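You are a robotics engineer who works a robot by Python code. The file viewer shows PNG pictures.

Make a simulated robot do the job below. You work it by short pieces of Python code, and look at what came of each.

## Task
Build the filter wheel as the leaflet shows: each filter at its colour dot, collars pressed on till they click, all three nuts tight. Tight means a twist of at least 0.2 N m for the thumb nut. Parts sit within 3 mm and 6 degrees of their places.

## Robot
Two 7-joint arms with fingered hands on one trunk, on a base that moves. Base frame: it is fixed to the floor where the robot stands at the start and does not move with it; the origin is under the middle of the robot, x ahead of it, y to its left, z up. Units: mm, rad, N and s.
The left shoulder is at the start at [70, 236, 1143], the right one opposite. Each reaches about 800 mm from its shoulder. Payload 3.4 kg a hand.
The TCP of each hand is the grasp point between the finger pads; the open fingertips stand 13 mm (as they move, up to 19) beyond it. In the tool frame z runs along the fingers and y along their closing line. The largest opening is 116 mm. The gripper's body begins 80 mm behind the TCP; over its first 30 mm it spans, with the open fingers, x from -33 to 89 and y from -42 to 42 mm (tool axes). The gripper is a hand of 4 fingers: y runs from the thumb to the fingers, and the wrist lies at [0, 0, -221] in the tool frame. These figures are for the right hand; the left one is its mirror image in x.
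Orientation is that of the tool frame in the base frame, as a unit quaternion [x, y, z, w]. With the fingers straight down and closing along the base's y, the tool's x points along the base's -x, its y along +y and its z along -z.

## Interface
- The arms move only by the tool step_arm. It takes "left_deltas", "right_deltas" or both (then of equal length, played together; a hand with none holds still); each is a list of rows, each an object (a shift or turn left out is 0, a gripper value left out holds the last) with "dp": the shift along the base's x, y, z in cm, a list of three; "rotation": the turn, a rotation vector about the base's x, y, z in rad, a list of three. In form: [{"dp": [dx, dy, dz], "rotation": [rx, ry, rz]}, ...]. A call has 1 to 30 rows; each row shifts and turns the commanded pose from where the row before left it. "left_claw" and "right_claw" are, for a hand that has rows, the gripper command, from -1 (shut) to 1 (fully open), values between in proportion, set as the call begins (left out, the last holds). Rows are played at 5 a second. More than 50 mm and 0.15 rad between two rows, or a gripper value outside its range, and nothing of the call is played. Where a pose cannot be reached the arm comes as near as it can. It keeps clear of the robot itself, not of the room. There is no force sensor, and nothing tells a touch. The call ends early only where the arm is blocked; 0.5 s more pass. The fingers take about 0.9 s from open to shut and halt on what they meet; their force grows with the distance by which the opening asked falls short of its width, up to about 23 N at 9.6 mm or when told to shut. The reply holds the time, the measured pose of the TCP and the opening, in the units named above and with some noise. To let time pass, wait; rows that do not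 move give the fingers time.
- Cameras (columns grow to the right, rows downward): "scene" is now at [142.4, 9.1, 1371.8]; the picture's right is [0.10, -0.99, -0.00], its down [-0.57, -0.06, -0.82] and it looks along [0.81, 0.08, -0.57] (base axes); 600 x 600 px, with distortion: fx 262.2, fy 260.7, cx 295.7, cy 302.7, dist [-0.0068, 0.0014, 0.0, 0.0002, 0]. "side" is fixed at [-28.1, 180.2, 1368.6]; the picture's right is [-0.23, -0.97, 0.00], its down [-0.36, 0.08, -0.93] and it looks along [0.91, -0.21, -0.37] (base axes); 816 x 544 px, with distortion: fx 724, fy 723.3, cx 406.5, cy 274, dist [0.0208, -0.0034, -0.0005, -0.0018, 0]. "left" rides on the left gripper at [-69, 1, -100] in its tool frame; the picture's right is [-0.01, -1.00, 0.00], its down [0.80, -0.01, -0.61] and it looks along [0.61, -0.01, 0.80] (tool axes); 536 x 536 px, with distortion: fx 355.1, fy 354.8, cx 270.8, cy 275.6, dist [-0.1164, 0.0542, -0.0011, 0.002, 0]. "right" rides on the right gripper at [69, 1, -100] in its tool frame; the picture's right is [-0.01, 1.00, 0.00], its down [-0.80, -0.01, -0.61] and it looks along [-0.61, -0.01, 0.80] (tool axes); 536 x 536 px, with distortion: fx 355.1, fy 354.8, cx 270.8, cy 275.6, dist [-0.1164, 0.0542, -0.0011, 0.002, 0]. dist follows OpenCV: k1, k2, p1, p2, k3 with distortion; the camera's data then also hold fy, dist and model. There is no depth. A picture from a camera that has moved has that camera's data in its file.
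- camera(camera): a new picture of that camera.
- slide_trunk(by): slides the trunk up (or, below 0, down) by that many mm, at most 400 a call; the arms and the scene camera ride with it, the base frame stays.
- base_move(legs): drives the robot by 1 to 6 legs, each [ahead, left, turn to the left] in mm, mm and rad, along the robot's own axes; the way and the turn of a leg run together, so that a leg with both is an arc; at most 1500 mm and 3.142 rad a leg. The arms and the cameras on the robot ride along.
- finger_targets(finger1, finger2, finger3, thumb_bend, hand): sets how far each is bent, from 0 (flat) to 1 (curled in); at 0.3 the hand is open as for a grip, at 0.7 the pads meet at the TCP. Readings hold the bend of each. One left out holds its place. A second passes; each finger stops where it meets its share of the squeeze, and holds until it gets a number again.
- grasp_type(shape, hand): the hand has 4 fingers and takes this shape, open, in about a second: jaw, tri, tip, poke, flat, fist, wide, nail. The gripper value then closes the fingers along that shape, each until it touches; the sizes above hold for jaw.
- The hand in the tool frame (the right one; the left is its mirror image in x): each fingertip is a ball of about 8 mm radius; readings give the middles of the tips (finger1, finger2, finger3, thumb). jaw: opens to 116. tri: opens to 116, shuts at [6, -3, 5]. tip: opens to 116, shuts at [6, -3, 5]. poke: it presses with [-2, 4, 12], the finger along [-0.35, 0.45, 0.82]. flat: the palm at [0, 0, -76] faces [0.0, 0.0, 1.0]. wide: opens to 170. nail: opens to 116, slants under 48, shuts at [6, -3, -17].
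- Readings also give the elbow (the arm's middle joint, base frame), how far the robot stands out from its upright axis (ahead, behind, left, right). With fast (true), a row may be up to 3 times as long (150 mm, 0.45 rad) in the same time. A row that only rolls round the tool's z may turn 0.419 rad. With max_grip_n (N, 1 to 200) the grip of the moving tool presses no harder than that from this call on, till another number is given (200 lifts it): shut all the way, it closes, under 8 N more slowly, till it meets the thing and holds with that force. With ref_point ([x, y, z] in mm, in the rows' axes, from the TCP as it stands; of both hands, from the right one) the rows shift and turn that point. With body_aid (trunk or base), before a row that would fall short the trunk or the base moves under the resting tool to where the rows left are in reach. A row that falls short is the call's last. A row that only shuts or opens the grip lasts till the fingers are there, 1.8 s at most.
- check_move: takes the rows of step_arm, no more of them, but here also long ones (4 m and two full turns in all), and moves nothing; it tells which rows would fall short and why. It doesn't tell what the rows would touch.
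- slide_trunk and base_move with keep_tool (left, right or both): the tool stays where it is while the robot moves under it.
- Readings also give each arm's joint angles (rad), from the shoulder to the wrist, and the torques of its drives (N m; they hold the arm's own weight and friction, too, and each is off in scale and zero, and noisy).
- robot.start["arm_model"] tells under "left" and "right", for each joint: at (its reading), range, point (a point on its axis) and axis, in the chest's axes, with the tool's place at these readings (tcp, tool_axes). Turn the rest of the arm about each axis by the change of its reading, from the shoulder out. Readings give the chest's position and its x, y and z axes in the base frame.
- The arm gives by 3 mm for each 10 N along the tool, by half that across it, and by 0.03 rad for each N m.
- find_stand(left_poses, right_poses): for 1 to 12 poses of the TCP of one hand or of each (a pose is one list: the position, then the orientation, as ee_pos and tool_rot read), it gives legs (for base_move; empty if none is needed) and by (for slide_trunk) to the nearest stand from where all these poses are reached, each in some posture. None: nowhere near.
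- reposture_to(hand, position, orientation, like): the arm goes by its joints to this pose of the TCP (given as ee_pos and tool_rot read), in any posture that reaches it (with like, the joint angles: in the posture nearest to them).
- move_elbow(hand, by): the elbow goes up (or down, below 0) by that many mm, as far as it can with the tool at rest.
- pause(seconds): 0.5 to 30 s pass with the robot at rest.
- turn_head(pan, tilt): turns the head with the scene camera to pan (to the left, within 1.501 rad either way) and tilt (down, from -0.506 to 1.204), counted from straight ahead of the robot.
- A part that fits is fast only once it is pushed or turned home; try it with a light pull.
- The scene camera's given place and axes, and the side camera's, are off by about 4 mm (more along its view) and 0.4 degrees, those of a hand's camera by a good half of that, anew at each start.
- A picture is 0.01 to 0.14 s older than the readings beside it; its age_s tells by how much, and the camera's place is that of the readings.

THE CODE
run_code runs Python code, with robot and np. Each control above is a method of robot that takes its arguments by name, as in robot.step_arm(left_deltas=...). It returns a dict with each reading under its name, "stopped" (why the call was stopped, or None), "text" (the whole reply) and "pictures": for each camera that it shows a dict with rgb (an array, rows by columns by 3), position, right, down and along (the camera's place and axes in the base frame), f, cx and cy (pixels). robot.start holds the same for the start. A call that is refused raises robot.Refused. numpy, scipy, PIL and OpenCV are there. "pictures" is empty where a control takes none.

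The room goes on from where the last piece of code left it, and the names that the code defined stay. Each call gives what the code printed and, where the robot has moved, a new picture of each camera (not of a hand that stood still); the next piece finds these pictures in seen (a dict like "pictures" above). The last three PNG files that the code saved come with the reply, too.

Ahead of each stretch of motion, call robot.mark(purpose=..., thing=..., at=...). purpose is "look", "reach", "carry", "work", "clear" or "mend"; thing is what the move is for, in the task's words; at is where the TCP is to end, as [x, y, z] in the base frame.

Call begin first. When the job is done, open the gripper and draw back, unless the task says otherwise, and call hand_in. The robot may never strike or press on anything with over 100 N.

Request:
begin()

```text
The code runs in /workdir/runs/start0.
clock: 0.0
left_ee_pos: [548.8, 195.1, 1059.1]
left_tool_rot: [0.0, 1.0, 0.0, -0.001]
left_opening: 116.1
left_shape: jaw
left_bend: [0.3, 0.3, 0.3, 0.3]
left_fingertips: [[-18.9, 65.5, 5.0], [18.9, 65.9, 5.2], [19.5, -66.4, 4.9], [-19.5, -66.5, 4.7]]
left_joint angles: [1.599, 0.548, -1.157, 1.279, -1.677, 1.986, -0.857]
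left_joint torques: [14.6, -0.31, 4.8, 0.57, -0.2, -0.02, 0.01]
left_elbow: [313.9, 356.9, 1160.6]
right_ee_pos: [393.3, -183.9, 1126.5]
right_tool_rot: [0.0, 1.0, 0.0, 0.0]
right_opening: 115.7
right_shape: jaw
right_bend: [0.3, 0.3, 0.3, 0.3]
right_fingertips: [[19.1, 66.1, 5.1], [-19.1, 65.6, 5.1], [-19.4, -66.5, 5.0], [19.1, -65.7, 4.6]]
right_joint angles: [-0.25, 2.557, 0.648, 1.895, -0.621, 1.429, 2.292]
right_joint torques: [6.7, 1.88, 4.65, -4.85, 0.03, 0.11, -0.04]
right_elbow: [151.0, -375.3, 1366.9]
trunk travel left (down, up): [-650.0, 290.0]
robot x, y, heading: [-3.0, 1.2, -0.002]
stands out: [645.0, 263.0, 432.0, 448.0]
chest position: [2.9, -0.3, 1141.9]
chest axes: [[1.0, 0.0, -0.0028], [0.0, 1.0, 0.0], [0.0028, 0.0, 1.0]]
head pan, tilt: [0.103, 0.607]
at 0 s; pictures: scene, right, left, side
```

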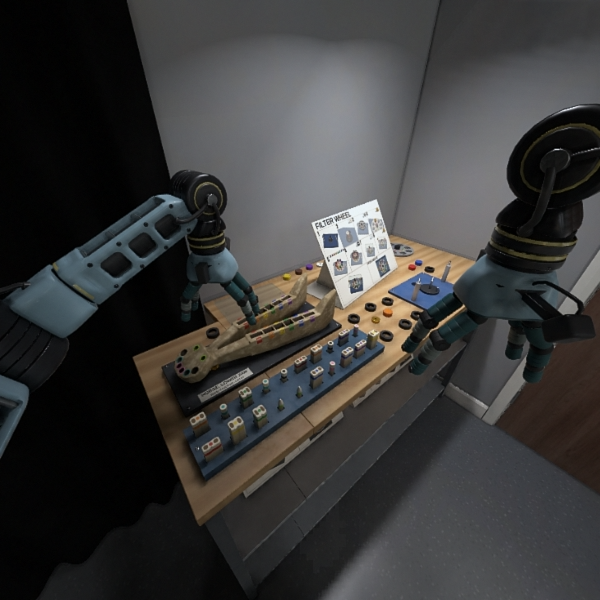

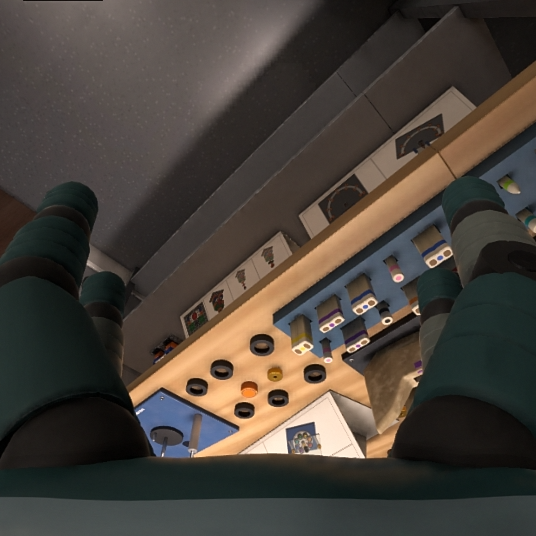

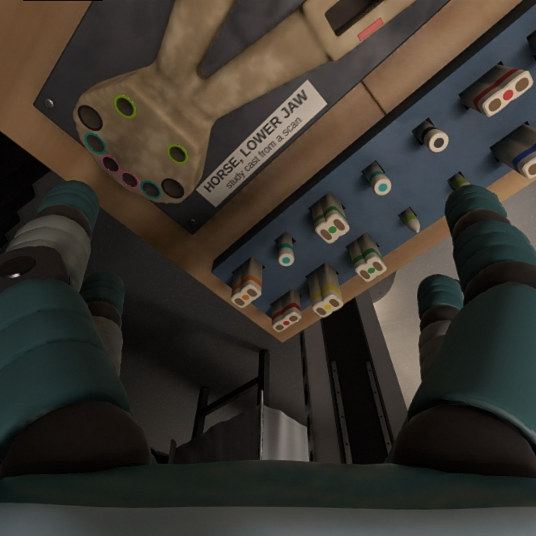

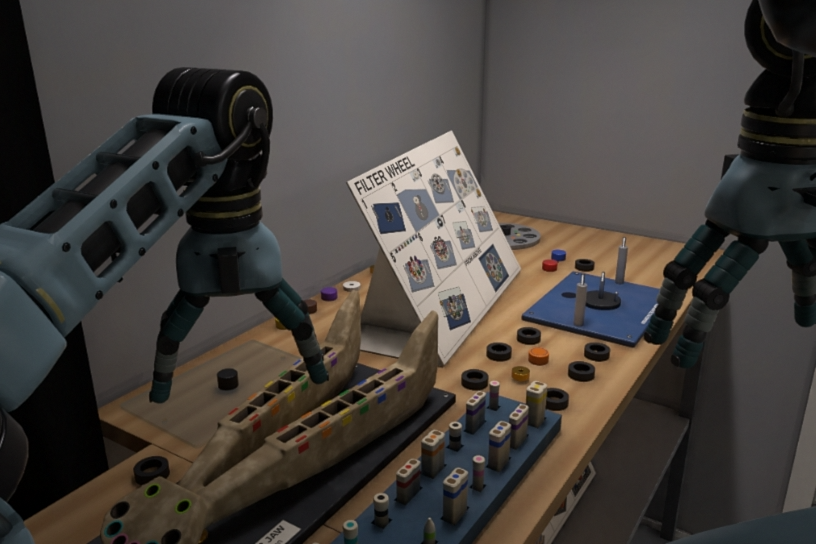

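```python
import numpy as np, cv2, os
from PIL import Image
print(os.getcwd())
S=robot.start
print(S.keys())
for k,v in S['pictures'].items():
    print(k,{a:(b if a!='rgb' else b.shape) for a,b in v.items()})
print(S['arm_model'])
def save(img,name,box=None,scale=1):
    im=Image.fromarray(img)
    if box: im=im.crop(box)
    if scale!=1: im=im.resize((int(im.width*scale),int(im.height*scale)),Image.LANCZOS)
    im.save(name)
save(S['pictures']['side']['rgb'],'a.png',(330,110,700,420),3.5)
save(S['pictures']['scene']['rgb'],'b.png',(250,180,480,400),5)
```

```text
/workdir/runs/start0
dict_keys(['stopped', 'text', 'clock', 'left_ee_pos', 'left_tool_rot', 'left_opening', 'left_shape', 'left_bend', 'left_fingertips', 'left_joint angles', 'left_joint torques', 'left_elbow', 'right_ee_pos', 'right_tool_rot', 'right_opening', 'right_shape', 'right_bend', 'right_fingertips', 'right_joint angles', 'right_joint torques', 'right_elbow', 'trunk travel left (down, up)', 'robot x, y, heading', 'stands out', 'chest position', 'chest axes', 'head pan, tilt', 'pictures', 'arm_model'])
scene {'position': array([ 142.4,    9.1, 1371.8]), 'right': array([ 1.026e-01, -9.947e-01, -3.000e-04]), 'down': array([-0.5706, -0.0586, -0.8191]), 'along': array([ 0.8148,  0.0842, -0.5736]), 'f': 262.2, 'cx': 295.7, 'cy': 302.7, 'fy': 260.7, 'dist': array([-0.0068,  0.0014,  0.    ,  0.0002,  0.    ]), 'model': 'radial', 'age_s': 0.031, 'rgb': (600, 600, 3)}
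right {'position': array([ 323.9, -184.3, 1227.2]), 'right': array([9.9e-03, 1.0e+00, 6.0e-04]), 'down': array([ 0.7942, -0.0083,  0.6075]), 'along': array([ 0.6075, -0.0057, -0.7943]), 'f': 355.1, 'cx': 270.8, 'cy': 275.6, 'fy': 354.8, 'dist': array([-0.1164,  0.0542, -0.0011,  0.002 ,  0.    ]), 'model': 'radial', 'age_s': 0.037, 'rgb': (536, 536, 3)}
left {'position': array([ 619.3,  195.1, 1158.3]), 'right': array([ 9.3e-03, -1.0e+00,  1.0e-04]), 'down': array([-0.794 , -0.0074,  0.608 ]), 'along': array([-0.6079, -0.0057, -0.794 ]), 'f': 355.1, 'cx': 270.8, 'cy': 275.6, 'fy': 354.8, 'dist': array([-0.1164,  0.0542, -0.0011,  0.002 ,  0.    ]), 'model': 'radial', 'age_s': 0.022, 'rgb': (536, 536, 3)}
side {'position': array([ -28.1,  180.2, 1368.6]), 'right': array([-0.2282, -0.9736,  0.    ]), 'down': array([-0.359 ,  0.0841, -0.9295]), 'along': array([ 0.905 , -0.2121, -0.3687]), 'f': 724.0, 'cx': 406.5, 'cy': 274.0, 'fy': 723.3, 'dist': array([ 0.0208, -0.0034, -0.0005, -0.0018,  0.    ]), 'model': 'radial', 'age_s': 0.041, 'rgb': (544, 816, 3)}
{'left': {'at': [1.59942, 0.54786, -1.1575, 1.27863, -1.67744, 1.98601, -0.85783], 'range': [[-1.15192, 2.96706], [-0.40143, 2.56563], [-2.56563, 2.56563], [0.03491, 2.51327], [-2.86234, 2.86234], [-2.00713, 2.00713], [-3.00197, 3.00197]], 'point': [[66.8, 169.2, 0.3], [66.8, 236.1, 0.3], [136.8, 278.9, 2.5], [313.5, 356.2, 19.5], [400.1, 318.8, 56.3], [542.6, 195.3, 140.2], [542.8, 195.3, 85.2]], 'axis': [[0.0, -1.0, 0.0], [-0.0313, 0.0, 0.9995], [-0.8532, -0.5209, -0.0267], [0.2378, -0.3429, -0.9088], [-0.6903, 0.5985, -0.4065], [0.6541, 0.7564, 0.0028], [-0.0044, 0.0, 1.0]], 'slides': [False, False, False, False, False, False, False], 'tcp': [543.6, 195.3, -81.2], 'tool_axes': [[-1.0, 0.0, -0.0044], [0.0, 1.0, 0.0], [0.0044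, 0.0, -1.0]]}, 'right': {'at': [-0.24958, 2.55673, 0.64804, 1.89473, -0.62116, 1.43012, 2.29092], 'range': [[-1.15192, 2.96706], [-0.40143, 2.56563], [-2.56563, 2.56563], [0.03491, 2.51327], [-2.86234, 2.86234], [-2.00713, 2.00713], [-3.00197, 3.00197]], 'point': [[66.8, -169.2, 0.3], [66.8, -236.1, 0.3], [83.6, -281.4, 66.6], [147.1, -372.6, 225.1], [232.8, -319.6, 235.1], [386.6, -184.9, 207.1], [386.9, -184.9, 152.1]], 'axis': [[0.0, -1.0, 0.0], [-0.9697, 0.0, 0.2443], [0.2037, -0.5521, 0.8085], [-0.4778, 0.6648, 0.5743], [0.7453, 0.6528, -0.1357], [-0.6592, 0.752, -0.0028], [0.0052, 0.0008, -1.0]], 'slides': [False, False, False, False, False, False, False], 'tcp': [387.7, -184.7, -14.4], 'tool_axes': [[-1.0, 0.0003, -0.0052], [0.0003, 1.0, 0.0008], [0.0052, 0.0008, -1.0]]}}
at 0 s; pictures: a.png, b.png
```

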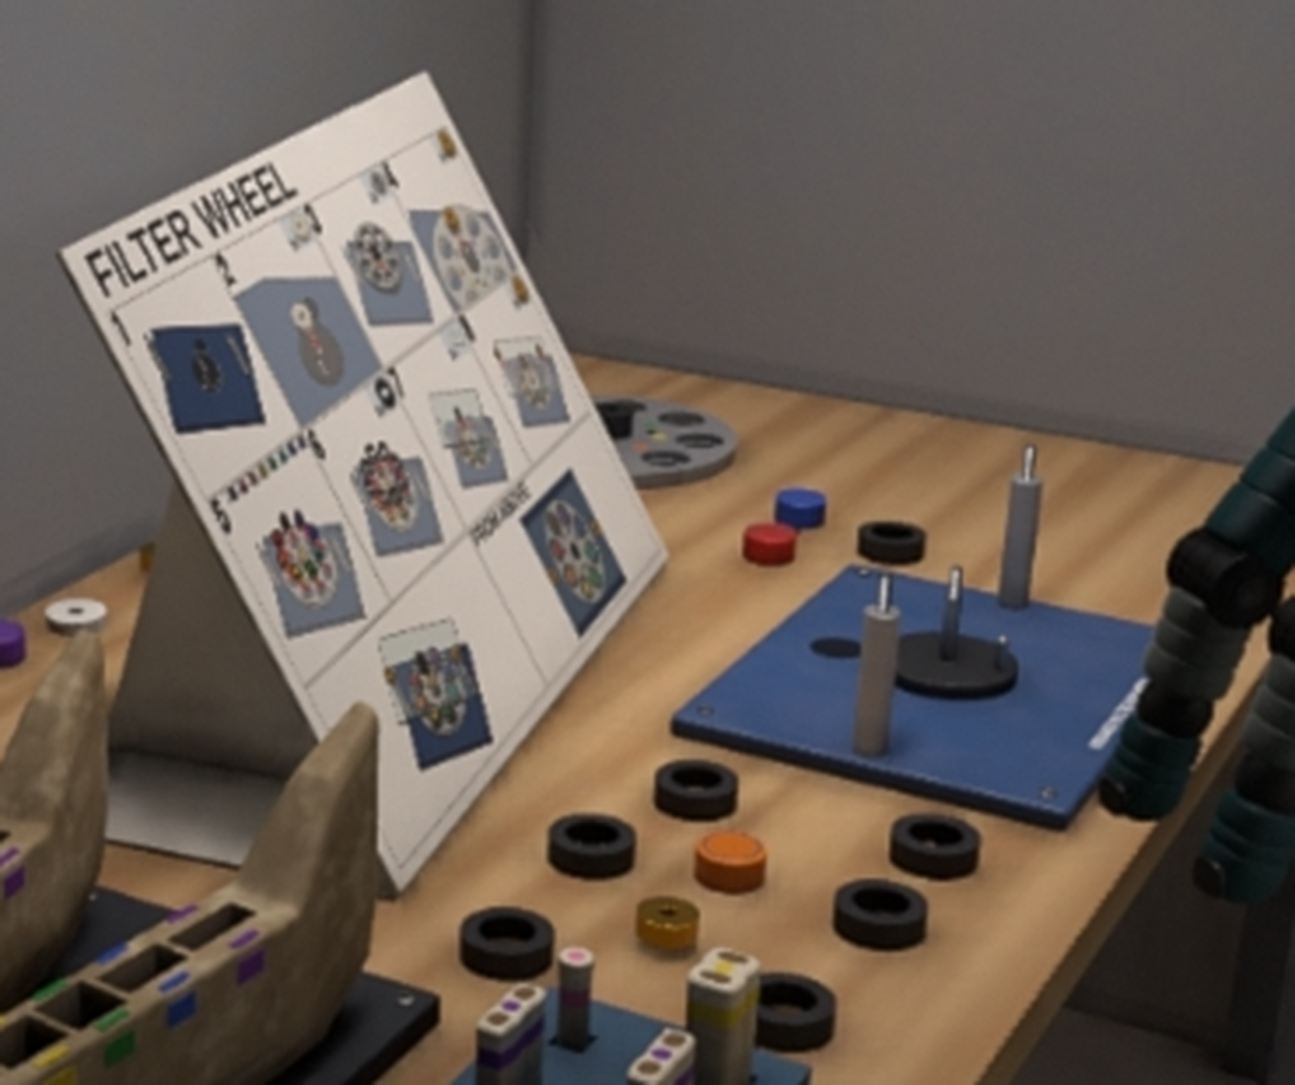

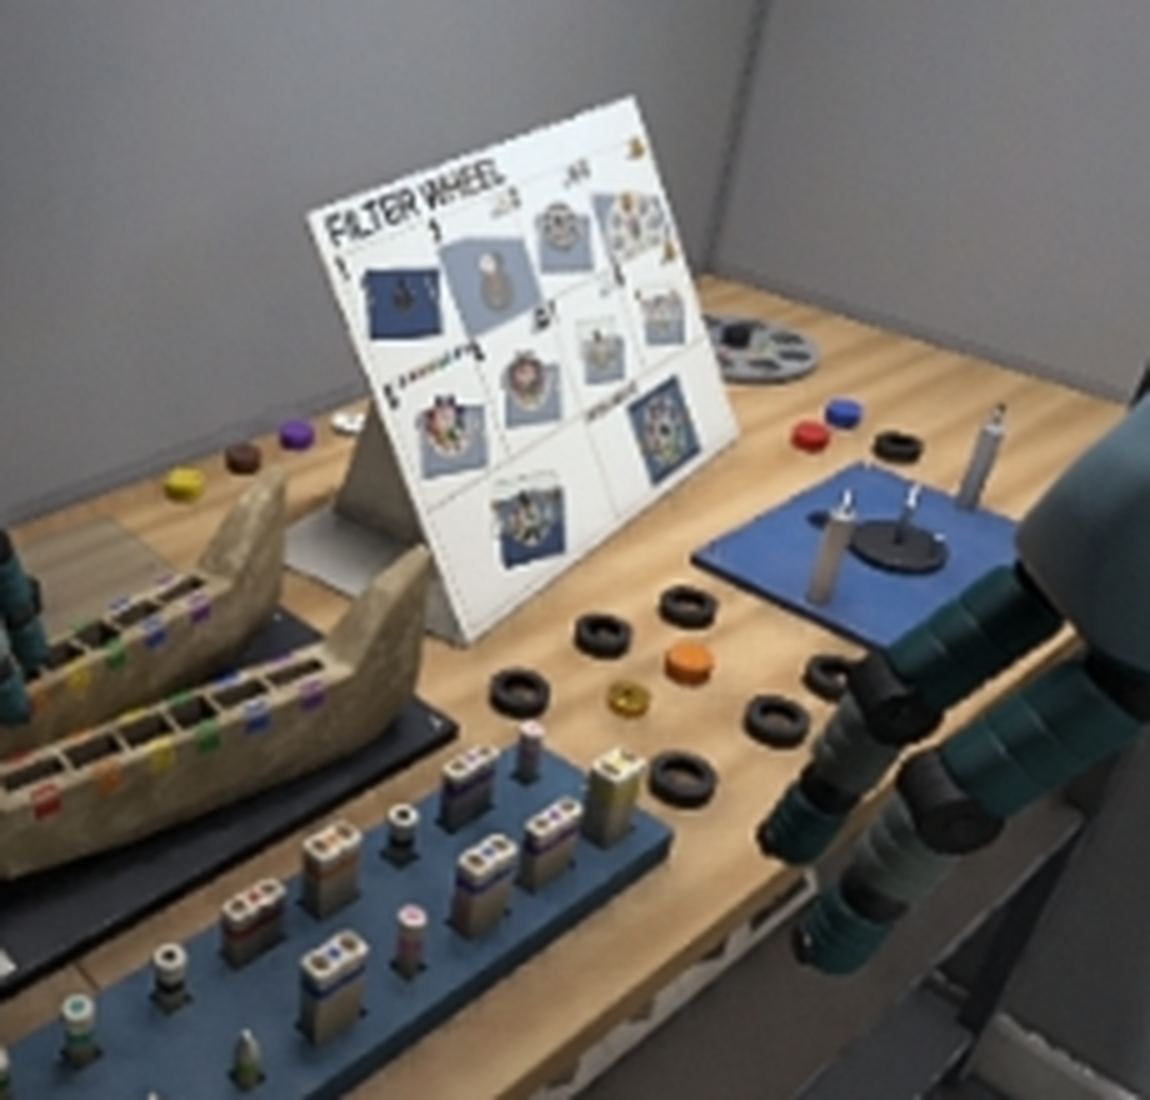

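```python
from scipy.spatial.transform import Rotation as Rot
from scipy.optimize import least_squares
np.set_printoptions(precision=2,suppress=True,linewidth=160)
def KD(c):
    return np.array([[c['f'],0,c['cx']],[0,c.get('fy',c['f']),c['cy']],[0,0,1.]]),np.array(c['dist'],float)
def Rc(c):
    M=np.stack([c['right'],c['down'],c['along']],1).astype(float)
    u,s,vt=np.linalg.svd(M); return u@vt
def ray(c,uv):
    K,D=KD(c)
    p=cv2.undistortPointsIter(np.array([[uv]],float),K,D,None,None,(3,50,1e-9))[0,0]
    d=Rc(c)@np.array([p[0],p[1],1.]); return d/np.linalg.norm(d)
def proj(c,P):
    K,D=KD(c); P=np.atleast_2d(np.array(P,float))
    Q=(P-c['position'])@Rc(c)
    uv,_=cv2.projectPoints(Q,np.zeros(3),np.zeros(3),K,D)
    return uv[:,0,:]
def onz(c,uv,z):
    d=ray(c,uv); return c['position']+d*(z-c['position'][2])/d[2]
def tri(obs):
    A=np.zeros((3,3));b=np.zeros(3)
    for c,uv in obs:
        d=ray(c,uv);M=np.eye(3)-np.outer(d,d);A+=M;b+=M@c['position']
    P=np.linalg.solve(A,b)
    return P,[np.round(proj(c,P)[0]-uv,1) for c,uv in obs]
P0=S['pictures']
sd=lambda x,y:(330+(x+.5)/3.5-.5,110+(y+.5)/3.5-.5)
sc=lambda x,y:(250+(x+.5)/5-.5,180+(y+.5)/5-.5)
pts={'orange':((730,848),(689,657),(249,388)),'brass':((668,912),(629,694),(275,374)),'red':((769,535),(810,431),None),'blue':((800,500),(843,408),None),
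'postL':((884,578),(848,492),None),'postR':((1030,447),(1000,406),None),'axle':((956,568),(915,484),None),'plate bl':((672,718),(692,556),(240,428)),
'leaf tl':((60,252),(306,215),None),'leaf tr':((427,71),(633,95),None),'leaf bl':((400,890),(468,642),(330,391)),'leaf br':((667,555),(740,437),None),
'purple':((0,630),(296,430),None),'washer':((75,610),(350,420),None)}
for k,(a,b,c) in pts.items():
    o=[(P0['side'],sd(*a)),(P0['scene'],sc(*b))]
    if c:o.append((P0['right'],c))
    print(k,*tri(o))
```

```text
orange [ 850.95 -223.41  863.69] [array([-1.3,  3.3]), array([ 2.1, -0.5]), array([2.3, 1.4])]
brass [ 809.03 -178.75  863.12] [array([-1.6,  2.4]), array([ 2. , -0.7]), array([2. , 0.3])]
red [1071.16 -334.43  919.62] [array([-0.2, -0.2]), array([0.1, 0.1])]
blue [1110.08 -368.49  921.68] [array([-0.2, -0.2]), array([0.1, 0.1])]
postL [ 863.27 -289.67  981.21] [array([-0.4, -0.4]), array([0.2, 0.2])]
postR [ 960.4  -407.31  997.26] [array([-0.4, -0.4]), array([0.2, 0.2])]
axle [ 916.52 -351.52  960.12] [array([-0.7, -0.6]), array([0.3, 0.4])]
plate bl [ 979.57 -248.12  864.64] [array([-1.2,  2.2]), array([ 1.9, -1. ]), array([ 1.9, -0.4])]
leaf tl [ 898.62   43.5  1128.52] [array([0.3, 0.7]), array([-0.1, -0.3])]
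leaf tr [1160.64 -178.15 1140.09] [array([0.3, 0.9]), array([-0.1, -0.4])]
leaf bl [863.78 -81.79 857.62] [array([-1.9,  1.4]), array([ 1.8, -0.9]), array([ 1.6, -1. ])]
leaf br [1088.07 -288.81  905.12] [array([0.4, 0.5]), array([-0.1, -0.3])]
purple [1058.76   53.27  908.54] [array([0.5, 0.8]), array([-0.1, -0.4])]
washer [1099.2    12.01  898.84] [array([0.3, 0.6]), array([-0.1, -0.3])]
at 0 s; pictures: none, as the robot has not moved
```

```python
for n,o in {'corner':[(P0['scene'],(199,526)),(P0['left'],(282,343))],'blue tray corner':[(P0['scene'],(384,345)),(P0['side'],(561,414)),(P0['right'],(273,315))],
 'seam':[(P0['scene'],(315,427)),(P0['right'],(436,150))]}.items(): print(n,*tri(o))
z=850
for n,c,uv in [('fl corner','scene',(199,526)),('bl corner','scene',(133,358)),('seam','scene',(315,427)),('edge r','scene',(400,362)),('far corner','scene',(391,235)),('far right','scene',(478,261)),('back','scene',(250,286)),('back l','scene',(205,303)),
 ('edge','right',(536,60)),('edge','right',(130,385)),('edge','side',(530,543)),('edge','side',(660,360)),('far','side',(490,211)),('far','side',(685,243)),('bl','side',(100,408)),('wheel','side',(515,240)),('wheel','scene',(400,251)),('glass','side',(230,395)),('yellow','scene',(286,277)),('brown','scene',(298,272))]:
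    print(n,c,onz(P0[c],uv,z))
def topview(c,z,x0,x1,y0,y1,s=1):
    xs=np.arange(x1,x0,-1/s);ys=np.arange(y1,y0,-1/s)
    X,Y=np.meshgrid(xs,ys,indexing='ij')
    P=np.stack([X,Y,np.full_like(X,z)],-1).reshape(-1,3)
    Q=(P-c['position'])@Rc(c)
    K,D=KD(c);x=Q[:,0]/Q[:,2];y=Q[:,1]/Q[:,2];r2=x*x+y*y
    k=1+D[0]*r2+D[1]*r2*r2
    u=K[0,0]*(x*k+2*D[2]*x*y+D[3]*(r2+2*x*x))+K[0,2];v=K[1,1]*(y*k+D[2]*(r2+2*y*y)+2*D[3]*x*y)+K[1,2]
    u[Q[:,2]<=0]=-1
    return cv2.remap(c['rgb'],u.reshape(X.shape).astype('f4'),v.reshape(X.shape).astype('f4'),cv2.INTER_CUBIC)
save(topview(P0['scene'],850,200,1600,-800,600,.8),'a.png')
save(topview(P0['side'],850,200,1600,-800,600,.8),'b.png')
save(S['pictures']['side']['rgb'],'c.png',(80,250,400,500),3.5)
```

```text
corner [261.44 176.9  838.75] [array([ 0., -0.]), array([-0.,  0.])]
blue tray corner [ 671.75 -179.55  874.44] [array([2.2, 1. ]), array([0.2, 4.3]), array([3.6, 5.2])]
seam [447.94  -0.37 835.76] [array([-0., -0.]), array([-0., -0.])]
fl corner scene [258.91 173.41 850.  ]
bl corner scene [581.75 491.26 850.  ]
seam scene [439.81  -0.13 850.  ]
edge r scene [ 640.47 -214.14  850.  ]
far corner scene [1589.49 -370.56  850.  ]
far right scene [1295.69 -698.38  850.  ]
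back scene [977.04 270.86 850.  ]
back l scene [849.65 398.4  850.  ]
edge right [357.03  67.22 850.  ]
edge right [ 860.93 -446.16  850.  ]
edge side [504.46 -71.86 850.  ]
edge side [ 818.86 -407.28  850.  ]
far side [1611.74 -417.66  850.  ]
far side [1284.37 -749.55  850.  ]
bl side [869.54 384.65 850.  ]
wheel side [1388.21 -397.4   850.  ]
wheel scene [1372.24 -372.01  850.  ]
glass side [863.37 218.35 850.  ]
yellow scene [1060.61  143.34  850.  ]
brown scene [1107.93   99.2   850.  ]
at 0 s; pictures: a.png, b.png, c.png
```

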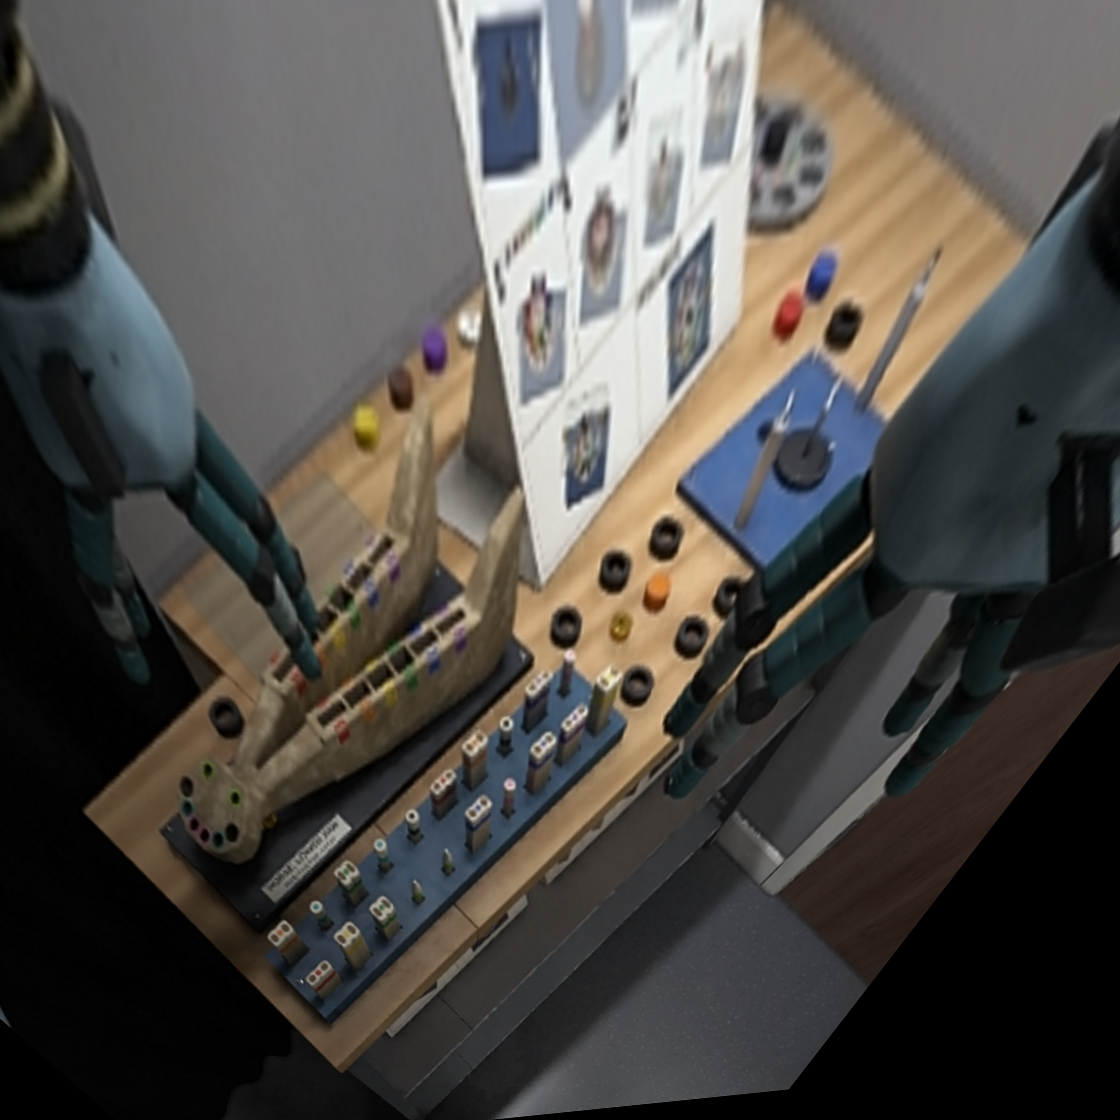

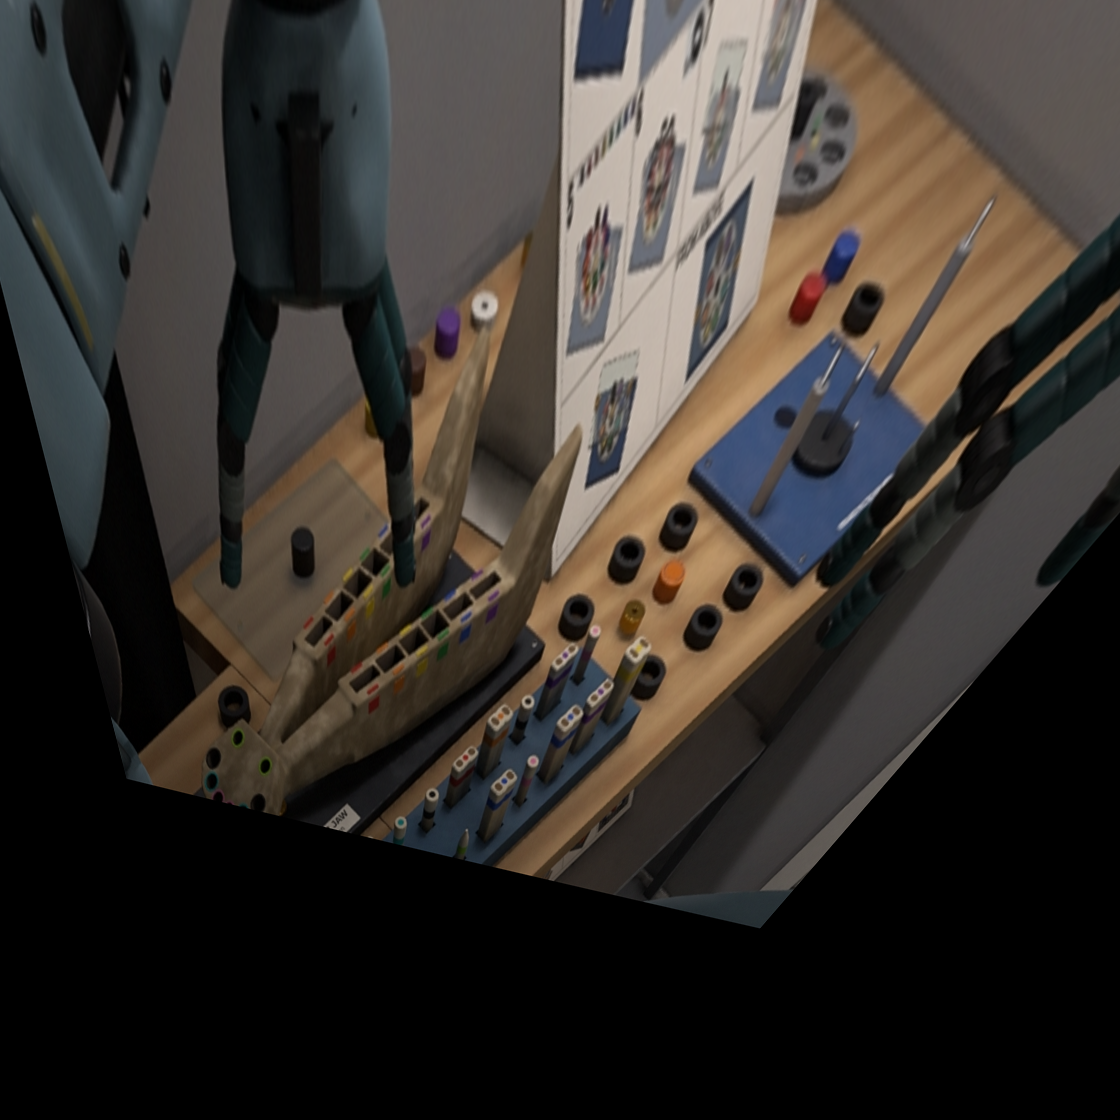

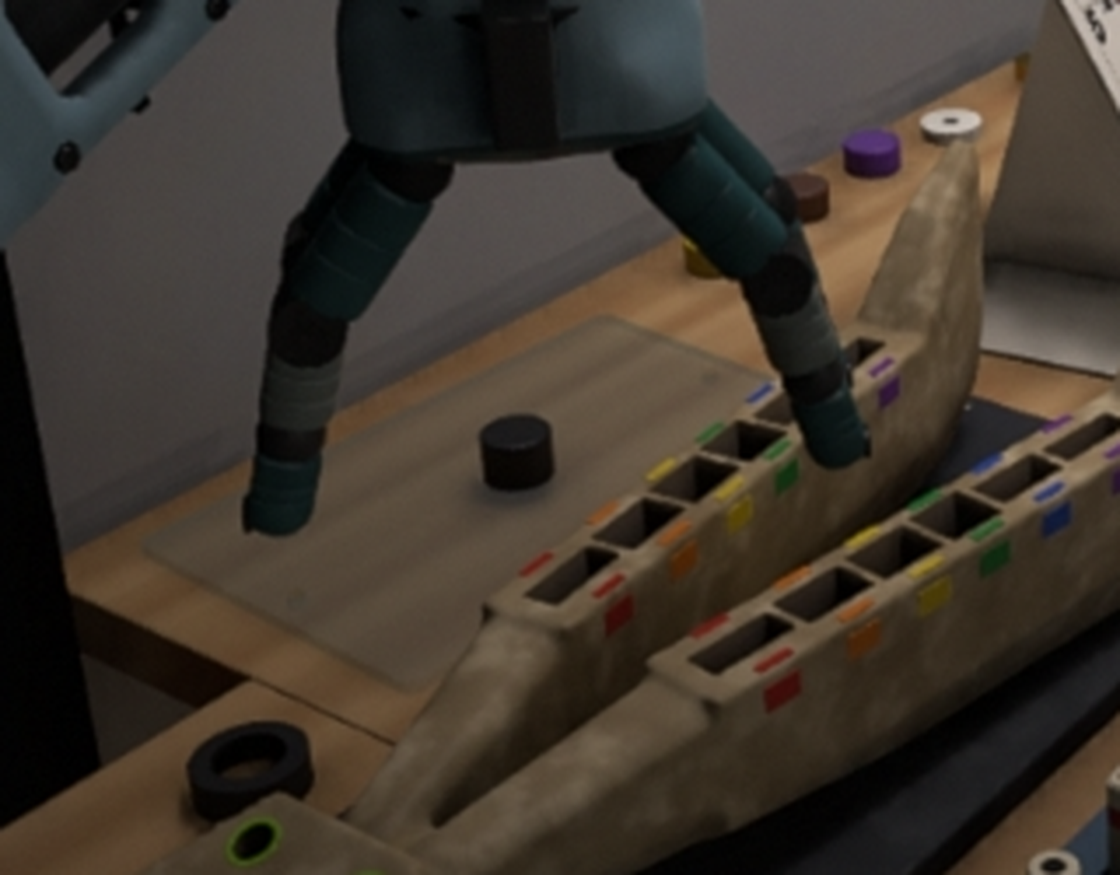

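```python
robot.mark(purpose="look",thing="floor in front of the bench",at=list(map(float,S['right_ee_pos'])))
r=robot.turn_head(pan=-0.9,tilt=0.85)
print(r['text'])
```

```text
clock: 1.7
left_ee_pos: [549.0, 194.8, 1058.9]
left_tool_rot: [0.0, 1.0, 0.0, -0.001]
left_opening: 116.1
left_shape: jaw
left_bend: [0.3, 0.3, 0.3, 0.3]
left_fingertips: [[-18.9, 65.5, 5.0], [18.9, 65.9, 5.2], [19.5, -66.4, 4.9], [-19.5, -66.5, 4.7]]
left_joint angles: [1.599, 0.546, -1.157, 1.276, -1.677, 1.986, -0.859]
left_joint torques: [14.49, -0.42, 5.17, 0.05, -0.1, 0.01, 0.01]
left_elbow: [313.9, 356.9, 1160.6]
right_ee_pos: [393.4, -184.2, 1126.6]
right_tool_rot: [0.0, 1.0, 0.001, -0.001]
right_opening: 115.7
right_shape: jaw
right_bend: [0.3, 0.3, 0.3, 0.3]
right_fingertips: [[19.1, 66.1, 5.1], [-19.1, 65.6, 5.1], [-19.4, -66.5, 5.0], [19.1, -65.7, 4.6]]
right_joint angles: [-0.25, 2.557, 0.648, 1.894, -0.621, 1.431, 2.29]
right_joint torques: [6.85, 1.69, 4.51, -4.81, 0.02, 0.14, -0.04]
right_elbow: [151.0, -375.3, 1366.9]
trunk travel left (down, up): [-650.0, 290.0]
robot x, y, heading: [-3.0, 1.2, -0.002]
stands out: [645.0, 263.0, 431.0, 448.0]
chest position: [2.9, -0.4, 1141.9]
chest axes: [[1.0, 0.0, -0.0028], [0.0, 1.0, 0.0], [0.0028, 0.0, 1.0]]
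head pan, tilt: [-0.902, 0.85]
at 2 s; pictures: scene, side
```

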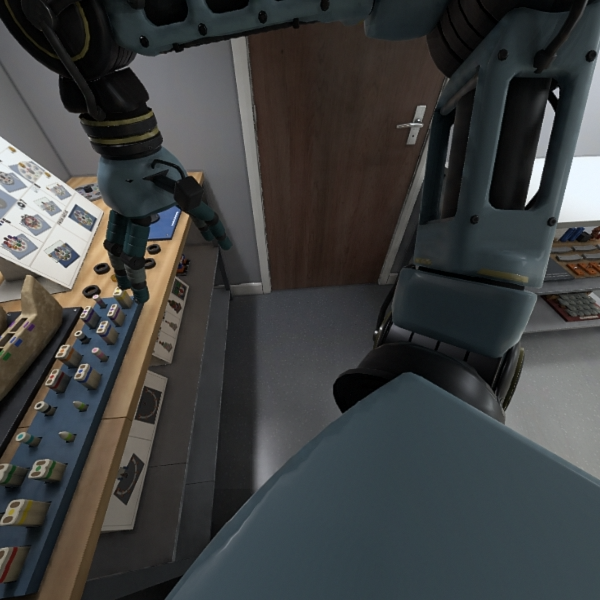

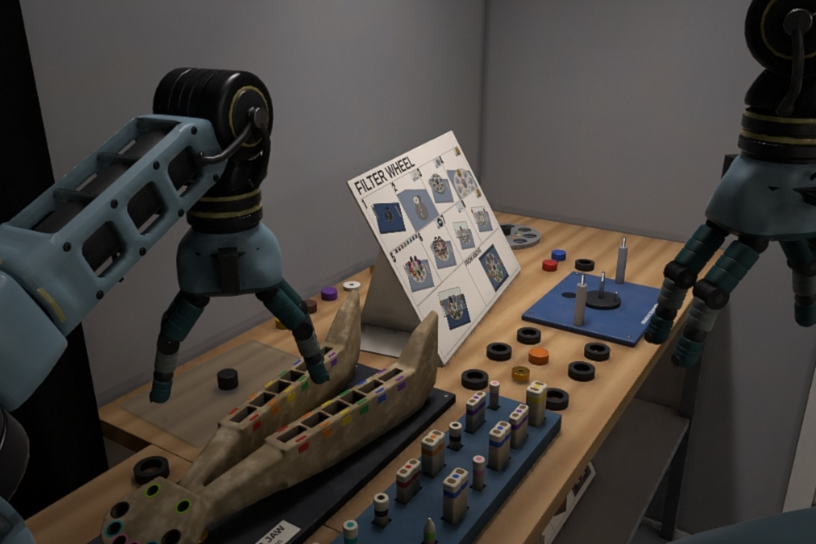

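```python
c1=seen['scene']
O=np.array([261.,177.]); th=np.radians(46.6)
eu=np.array([np.sin(th),-np.cos(th)]); ev=np.array([np.cos(th),np.sin(th)])
def uvz(P): P=np.array(P,float); return np.array([(P[:2]-O)@eu,(P[:2]-O)@ev,P[2]])
def xyz(u,v,z): return np.array([*(O+u*eu+v*ev),z])
for n,uv,z in [('wall',(232,296),0),('door',(270,292),0),('door r',(390,284),0),('edge near',(80,599),838),('edge far',(202,173),838),('edge mid',(135,410),838),('shelf',(545,330),150),('other table',(545,230),750)]:
    print(n,uvz(onz(c1,uv,z)))
for n,uv in [('front',(400,362)),('fl',(199,526)),('bl',(133,358)),('far corner',(391,235)),('far right',(478,261)),('back',(250,286)),('back l',(205,303)),('floor wall',(485,415))]:
    print(n,uvz(onz(P0['scene'],uv,838 if 'floor' not in n else 0)))
for n,a,b in [('ramus1',(433,312),(333,290)),('ramus2',(355,290),(303,275))]:
    print(n,uvz(tri([(P0['side'],a),(P0['scene'],b)])[0]))
print(uvz(tri([(P0['side'],(433,312)),(c1,(29,277))])[0]))
AM=S['arm_model']
def fk(hand,q,full=False):
    m=AM[hand];R=np.eye(3);t=np.zeros(3);pts=[];axs=[]
    for i in range(7):
        p=R@np.array(m['point'][i])+t;a=R@np.array(m['axis'][i]);a/=np.linalg.norm(a)
        pts.append(p);axs.append(a)
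        Ri=Rot.from_rotvec(a*(q[i]-m['at'][i])).as_matrix()
        R=Ri@R;t=Ri@(t-p)+p
    tcp=R@np.array(m['tcp'])+t;T=R@np.array(m['tool_axes']).T
    return (tcp,T,np.array(pts),np.array(axs)) if full else (tcp,T)
for h in('left','right'):
    t,T,p,a=fk(h,r[h+'_joint angles'],True);print(t,np.linalg.norm(p[3]-p[1]),np.linalg.norm(p[5]-p[3]),np.linalg.norm(t-p[5]))
    t,T,p,a=fk(h,np.zeros(7),True);print(t,T,p,a)
```

```text
wall [1343.59  -22.36    0.  ]
door [1344.64 -288.89    0.  ]
door r [ 1301.46 -1164.37     0.  ]
edge near [ 20.74   5.94 838.  ]
edge far [1346.38  -34.55  838.  ]
edge mid [265.26  -3.81 838.  ]
shelf [  687.53 -1791.65   150.  ]
other table [  816.97 -1420.43   750.  ]
front [556.31 -19.33 838.  ]
fl [  0.3    0.55 838.  ]
bl [ 16.85 463.71 838.  ]
far corner [1371.65  531.47  838.  ]
far right [1383.69   81.29  838.  ]
back [465.57 577.74 838.  ]
back l [281.24 583.   838.  ]
floor wall [1391.39 -261.96    0.  ]
ramus1 [ 474.12  166.97 1012.34]
ramus2 [ 456.06  263.62 1024.61]
[ 489.17  174.93 1004.14]
[543.75 194.79 -81.37] 275.0518875869221 304.8673647552111 221.40225834440784
[  69.03  236.08 -798.17] [[-0.  1.  0.]
 [ 1.  0. -0.]
 [-0.  0. -1.]] [[  66.8   169.2     0.3 ]
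 [  66.8   236.1     0.3 ]
 [  67.03  236.16  -81.78]
 [  96.22  236.11 -273.18]
 [  67.85  236.14 -370.38]
 [  68.39  236.12 -576.77]
 [  68.57  236.15 -631.77]] [[ 0. -1.  0.]
 [ 1.  0.  0.]
 [-0. -0.  1.]
 [ 0. -1. -0.]
 [-0. -0.  1.]
 [ 0. -1. -0.]
 [-0.  0.  1.]]
[ 387.72 -184.81  -14.37] 274.98250879801867 304.8205044684918 221.5028216606046
[  69.26 -236.05 -798.14] [[-0.  1.  0.]
 [ 1.  0.  0.]
 [ 0.  0. -1.]] [[  66.8  -169.2     0.3 ]
 [  66.8  -236.1     0.3 ]
 [  67.12 -236.09  -81.74]
 [  96.37 -236.15 -273.09]
 [  67.96 -236.18 -370.28]
 [  68.53 -236.16 -576.64]
 [  68.71 -236.12 -631.64]] [[ 0. -1.  0.]
 [-1.  0. -0.]
 [ 0.  0. -1.]
 [ 0. -1.  0.]
 [ 0.  0. -1.]
 [-0. -1. -0.]
 [ 0.  0. -1.]]
at 2 s; pictures: none, as the robot has not moved
```

```python
th=np.radians(44.9)
eu=np.array([np.sin(th),-np.cos(th)]); ev=np.array([np.cos(th),np.sin(th)])
O=np.array([263.,179.])
RB=np.array([[eu[0],ev[0],0],[eu[1],ev[1],0],[0,0,1.]])  # bench->base
def Rdown(yaw):  # yaw: base-frame heading of -tool x
    return Rot.from_euler('z',yaw)*Rot.from_quat([0,1,0,0])
def apply_legs(p,legs):
    x,y,h=p
    for a,l,t in legs:
        if abs(t)<1e-6: dx,dy=a,l
        else: dx=(a*np.sin(t)-l*(1-np.cos(t)))/t; dy=(a*(1-np.cos(t))+l*np.sin(t))/t
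        x+=dx*np.cos(h)-dy*np.sin(h);y+=dx*np.sin(h)+dy*np.cos(h);h+=t
    return x,y,h
things={'yellow':('scene',(286,277)),'brown':('scene',(298,272)),'purple':('side',(329,293)),'washer':('side',(352,286)),'brass2':('side',(372,269)),'wheel':('scene',(400,250)),'knob':('side',(227,382)),'collarL':('side',(151,468)),'red':('side',(549,265)),'blue':('side',(558,255)),'axle':('side',(602,300)),'orange':('side',(538,356))}
TP={}
for n,(c,uv) in things.items():
    TP[n]=onz(P0[c],uv,848);print(n,uvz(TP[n]))
for n in ['yellow','washer','wheel','axle']:
  for h in ['left','right']:
    try:
        f=robot.find_stand(**{h+'_poses':[[*map(float,TP[n]),*map(float,Rdown(th).as_quat())]]})
        if f.get('legs') is not None:
            p=apply_legs(r['robot x, y, heading'],f['legs']);print(n,h,f['text'][:200].replace('\n',' '),uvz([p[0],p[1],0]),np.degrees(p[2]-th))
        else: print(n,h,f['text'])
    except Exception as e: print(n,h,e)
```

```text
yellow [590.39 542.67 848.  ]
brown [655.3  545.03 848.  ]
purple [752.84 558.75 848.  ]
washer [802.12 542.69 848.  ]
brass2 [894.44 560.71 848.  ]
wheel [1188.24  405.95  848.  ]
knob [421.6  484.49 848.  ]
collarL [232.54 416.67 848.  ]
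red [1101.14  270.74  848.  ]
blue [1166.39  276.63  848.  ]
axle [985.36 124.9  848.  ]
orange [726.62 140.56 848.  ]
yellow left legs: None
by: None
yellow right legs: None
by: None
washer left legs: None
by: None
washer right legs: None
by: None
wheel left legs: [[750.0, -750.0, 0.0], [0.0, 0.0, -0.524]] by: 0.0 [ 998.84 -314.19    0.  ] -75.03758002388129
wheel right legs: [[750.0, -750.0, 0.0], [0.0, 0.0, 1.571]] by: 0.0 [ 998.84 -314.19    0.  ] 44.99707805602616
axle left legs: [[525.0, -600.0, 0.0]] by: 0.0 [ 733.66 -367.16    0.  ] -45.014591559026165
axle right legs: [[450.0, -450.0, 0.0], [0.0, 0.0, 0.524]] by: 0.0 [ 574.58 -314.08    0.  ] -14.991603094171026
at 2 s; pictures: scene, side
```

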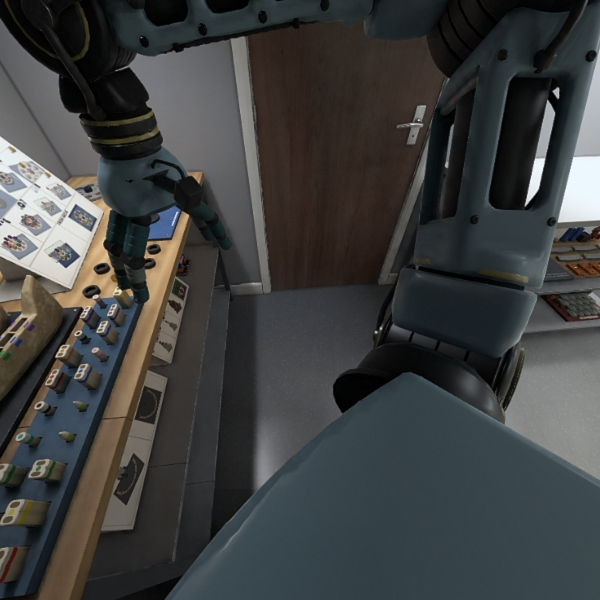

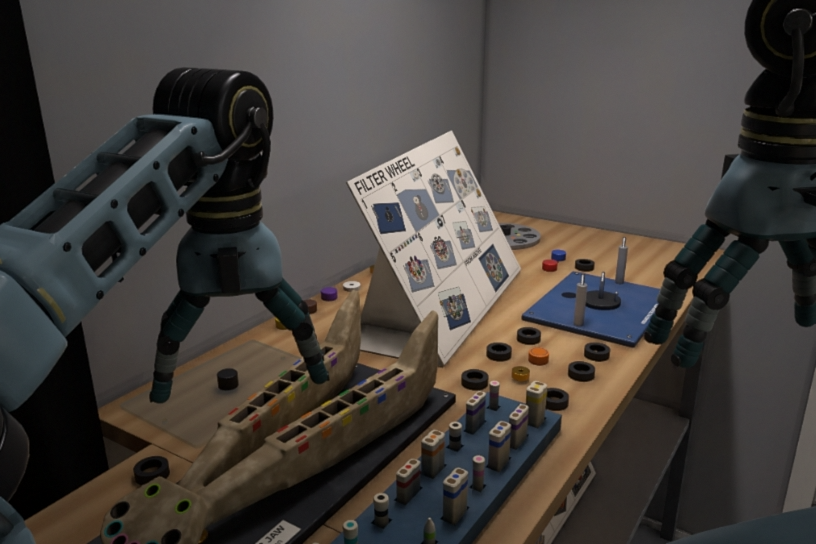

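```python
def leg_to(p,u,v,hrel):
    x,y,h=p; T=xyz(u,v,0)[:2]; t=th+hrel-h
    d=T-np.array([x,y]); dx=d[0]*np.cos(h)+d[1]*np.sin(h); dy=-d[0]*np.sin(h)+d[1]*np.cos(h)
    if abs(t)<1e-4: return [float(dx),float(dy),0.]
    A=np.array([[np.sin(t),-(1-np.cos(t))],[1-np.cos(t),np.sin(t)]])/t
    a,l=np.linalg.solve(A,[dx,dy]); return [float(a),float(l),float(t)]
def brief(r,h='right'):
    p=r['robot x, y, heading']
    print('stopped',r['stopped'],'| clock',r['clock'],'| base uv',uvz([p[0],p[1],0])[:2],'hd',round(np.degrees(p[2]-th),1),'| chest z',r['chest position'][2],'out',r['stands out'])
    for h in ([h] if h!='both' else ['left','right']):
        M=RB.T@Rot.from_quat(r[h+'_tool_rot']).as_matrix()
        print(h,'tcp',uvz(r[h+'_ee_pos']),'x',M[:,0].round(3),'z',M[:,2].round(3),'open',r[h+'_opening'],'q',r[h+'_joint angles'],'elbow',uvz(r[h+'_elbow']).round())
L=leg_to(r['robot x, y, heading'],620,-335,0);print(L)
robot.mark(purpose="look",thing="leaflet",at=xyz(804,58,1200).tolist())
r=robot.slide_trunk(by=70)
r=robot.turn_head(pan=-0.15,tilt=0.75)
r=robot.base_move(legs=[L]);brief(r,'both')
```

```text
[247.85438439132855, -654.6616011792811, 0.785652834145454]
stopped None | clock 8.9 | base uv [ 617.38 -328.08] hd 0.3 | chest z 1212.8 out [645.0, 263.0, 431.0, 448.0]
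left tcp [ 418.02  217.74 1127.6 ] x [ 0.01 -1.    0.  ] z [-0. -0. -1.] open 116.1 q [1.602, 0.55, -1.162, 1.279, -1.672, 1.984, -0.857] elbow [ 257.  -19. 1230.]
right tcp [ 800.47   66.59 1195.7 ] x [ 0.01 -1.    0.  ] z [-0. -0. -1.] open 115.7 q [-0.25, 2.559, 0.648, 1.894, -0.62, 1.431, 2.29] elbow [ 991. -175. 1439.]
at 9 s; pictures: scene, right, left, side
```

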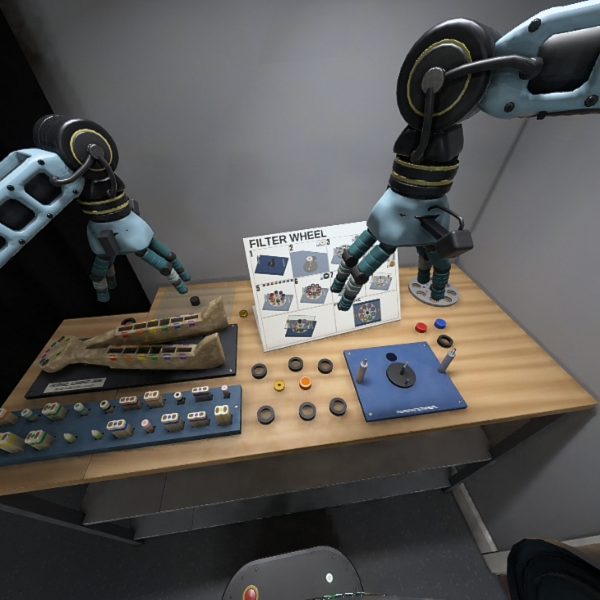

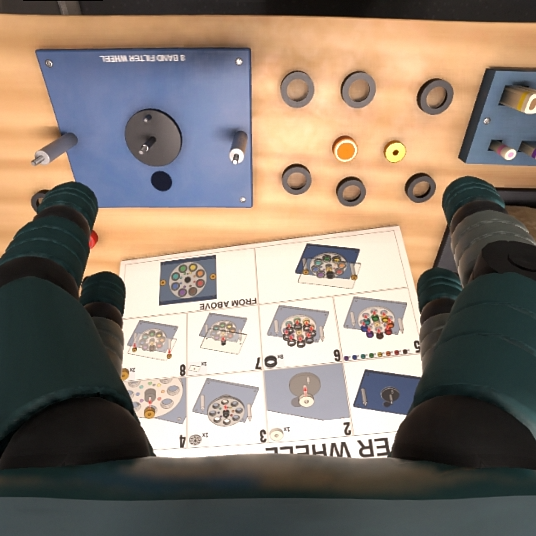

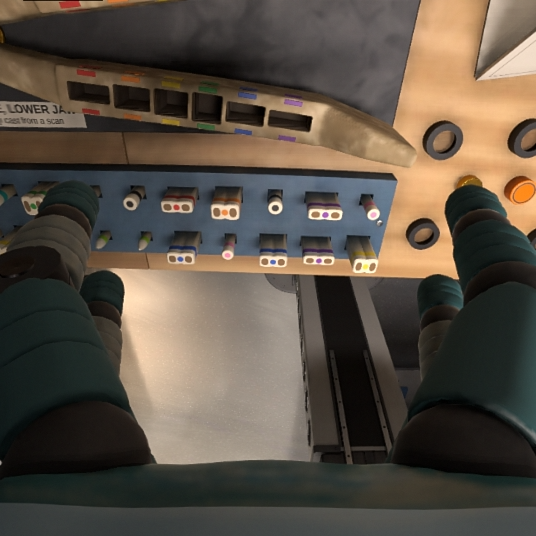

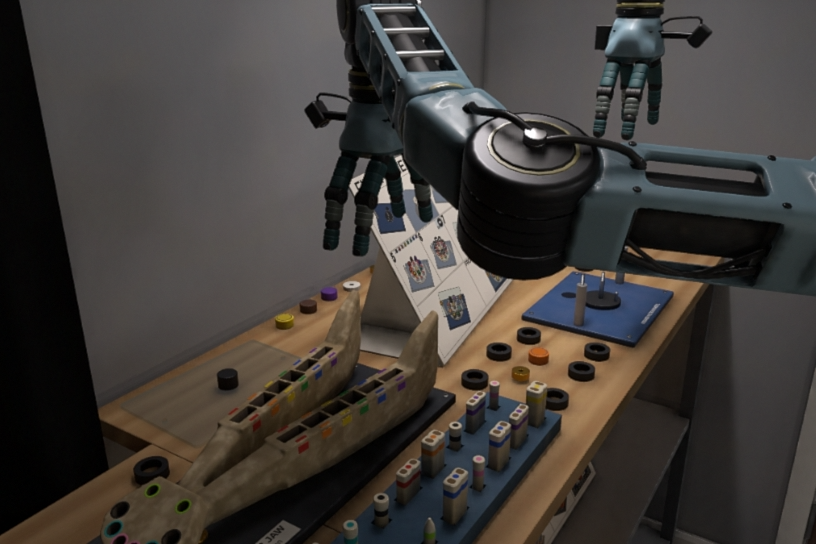

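```python
P1=dict(seen)
im=np.ascontiguousarray(P1['right']['rgb'][::-1,::-1])
save(im,'a.png',(105,70,425,320),4.4)
save(P1['scene']['rgb'],'b.png',(130,200,490,440),3.8)
save(im,'c.png',(70,310,520,530),3.2)
```

```text
at 9 s; pictures: a.png, b.png, c.png
```

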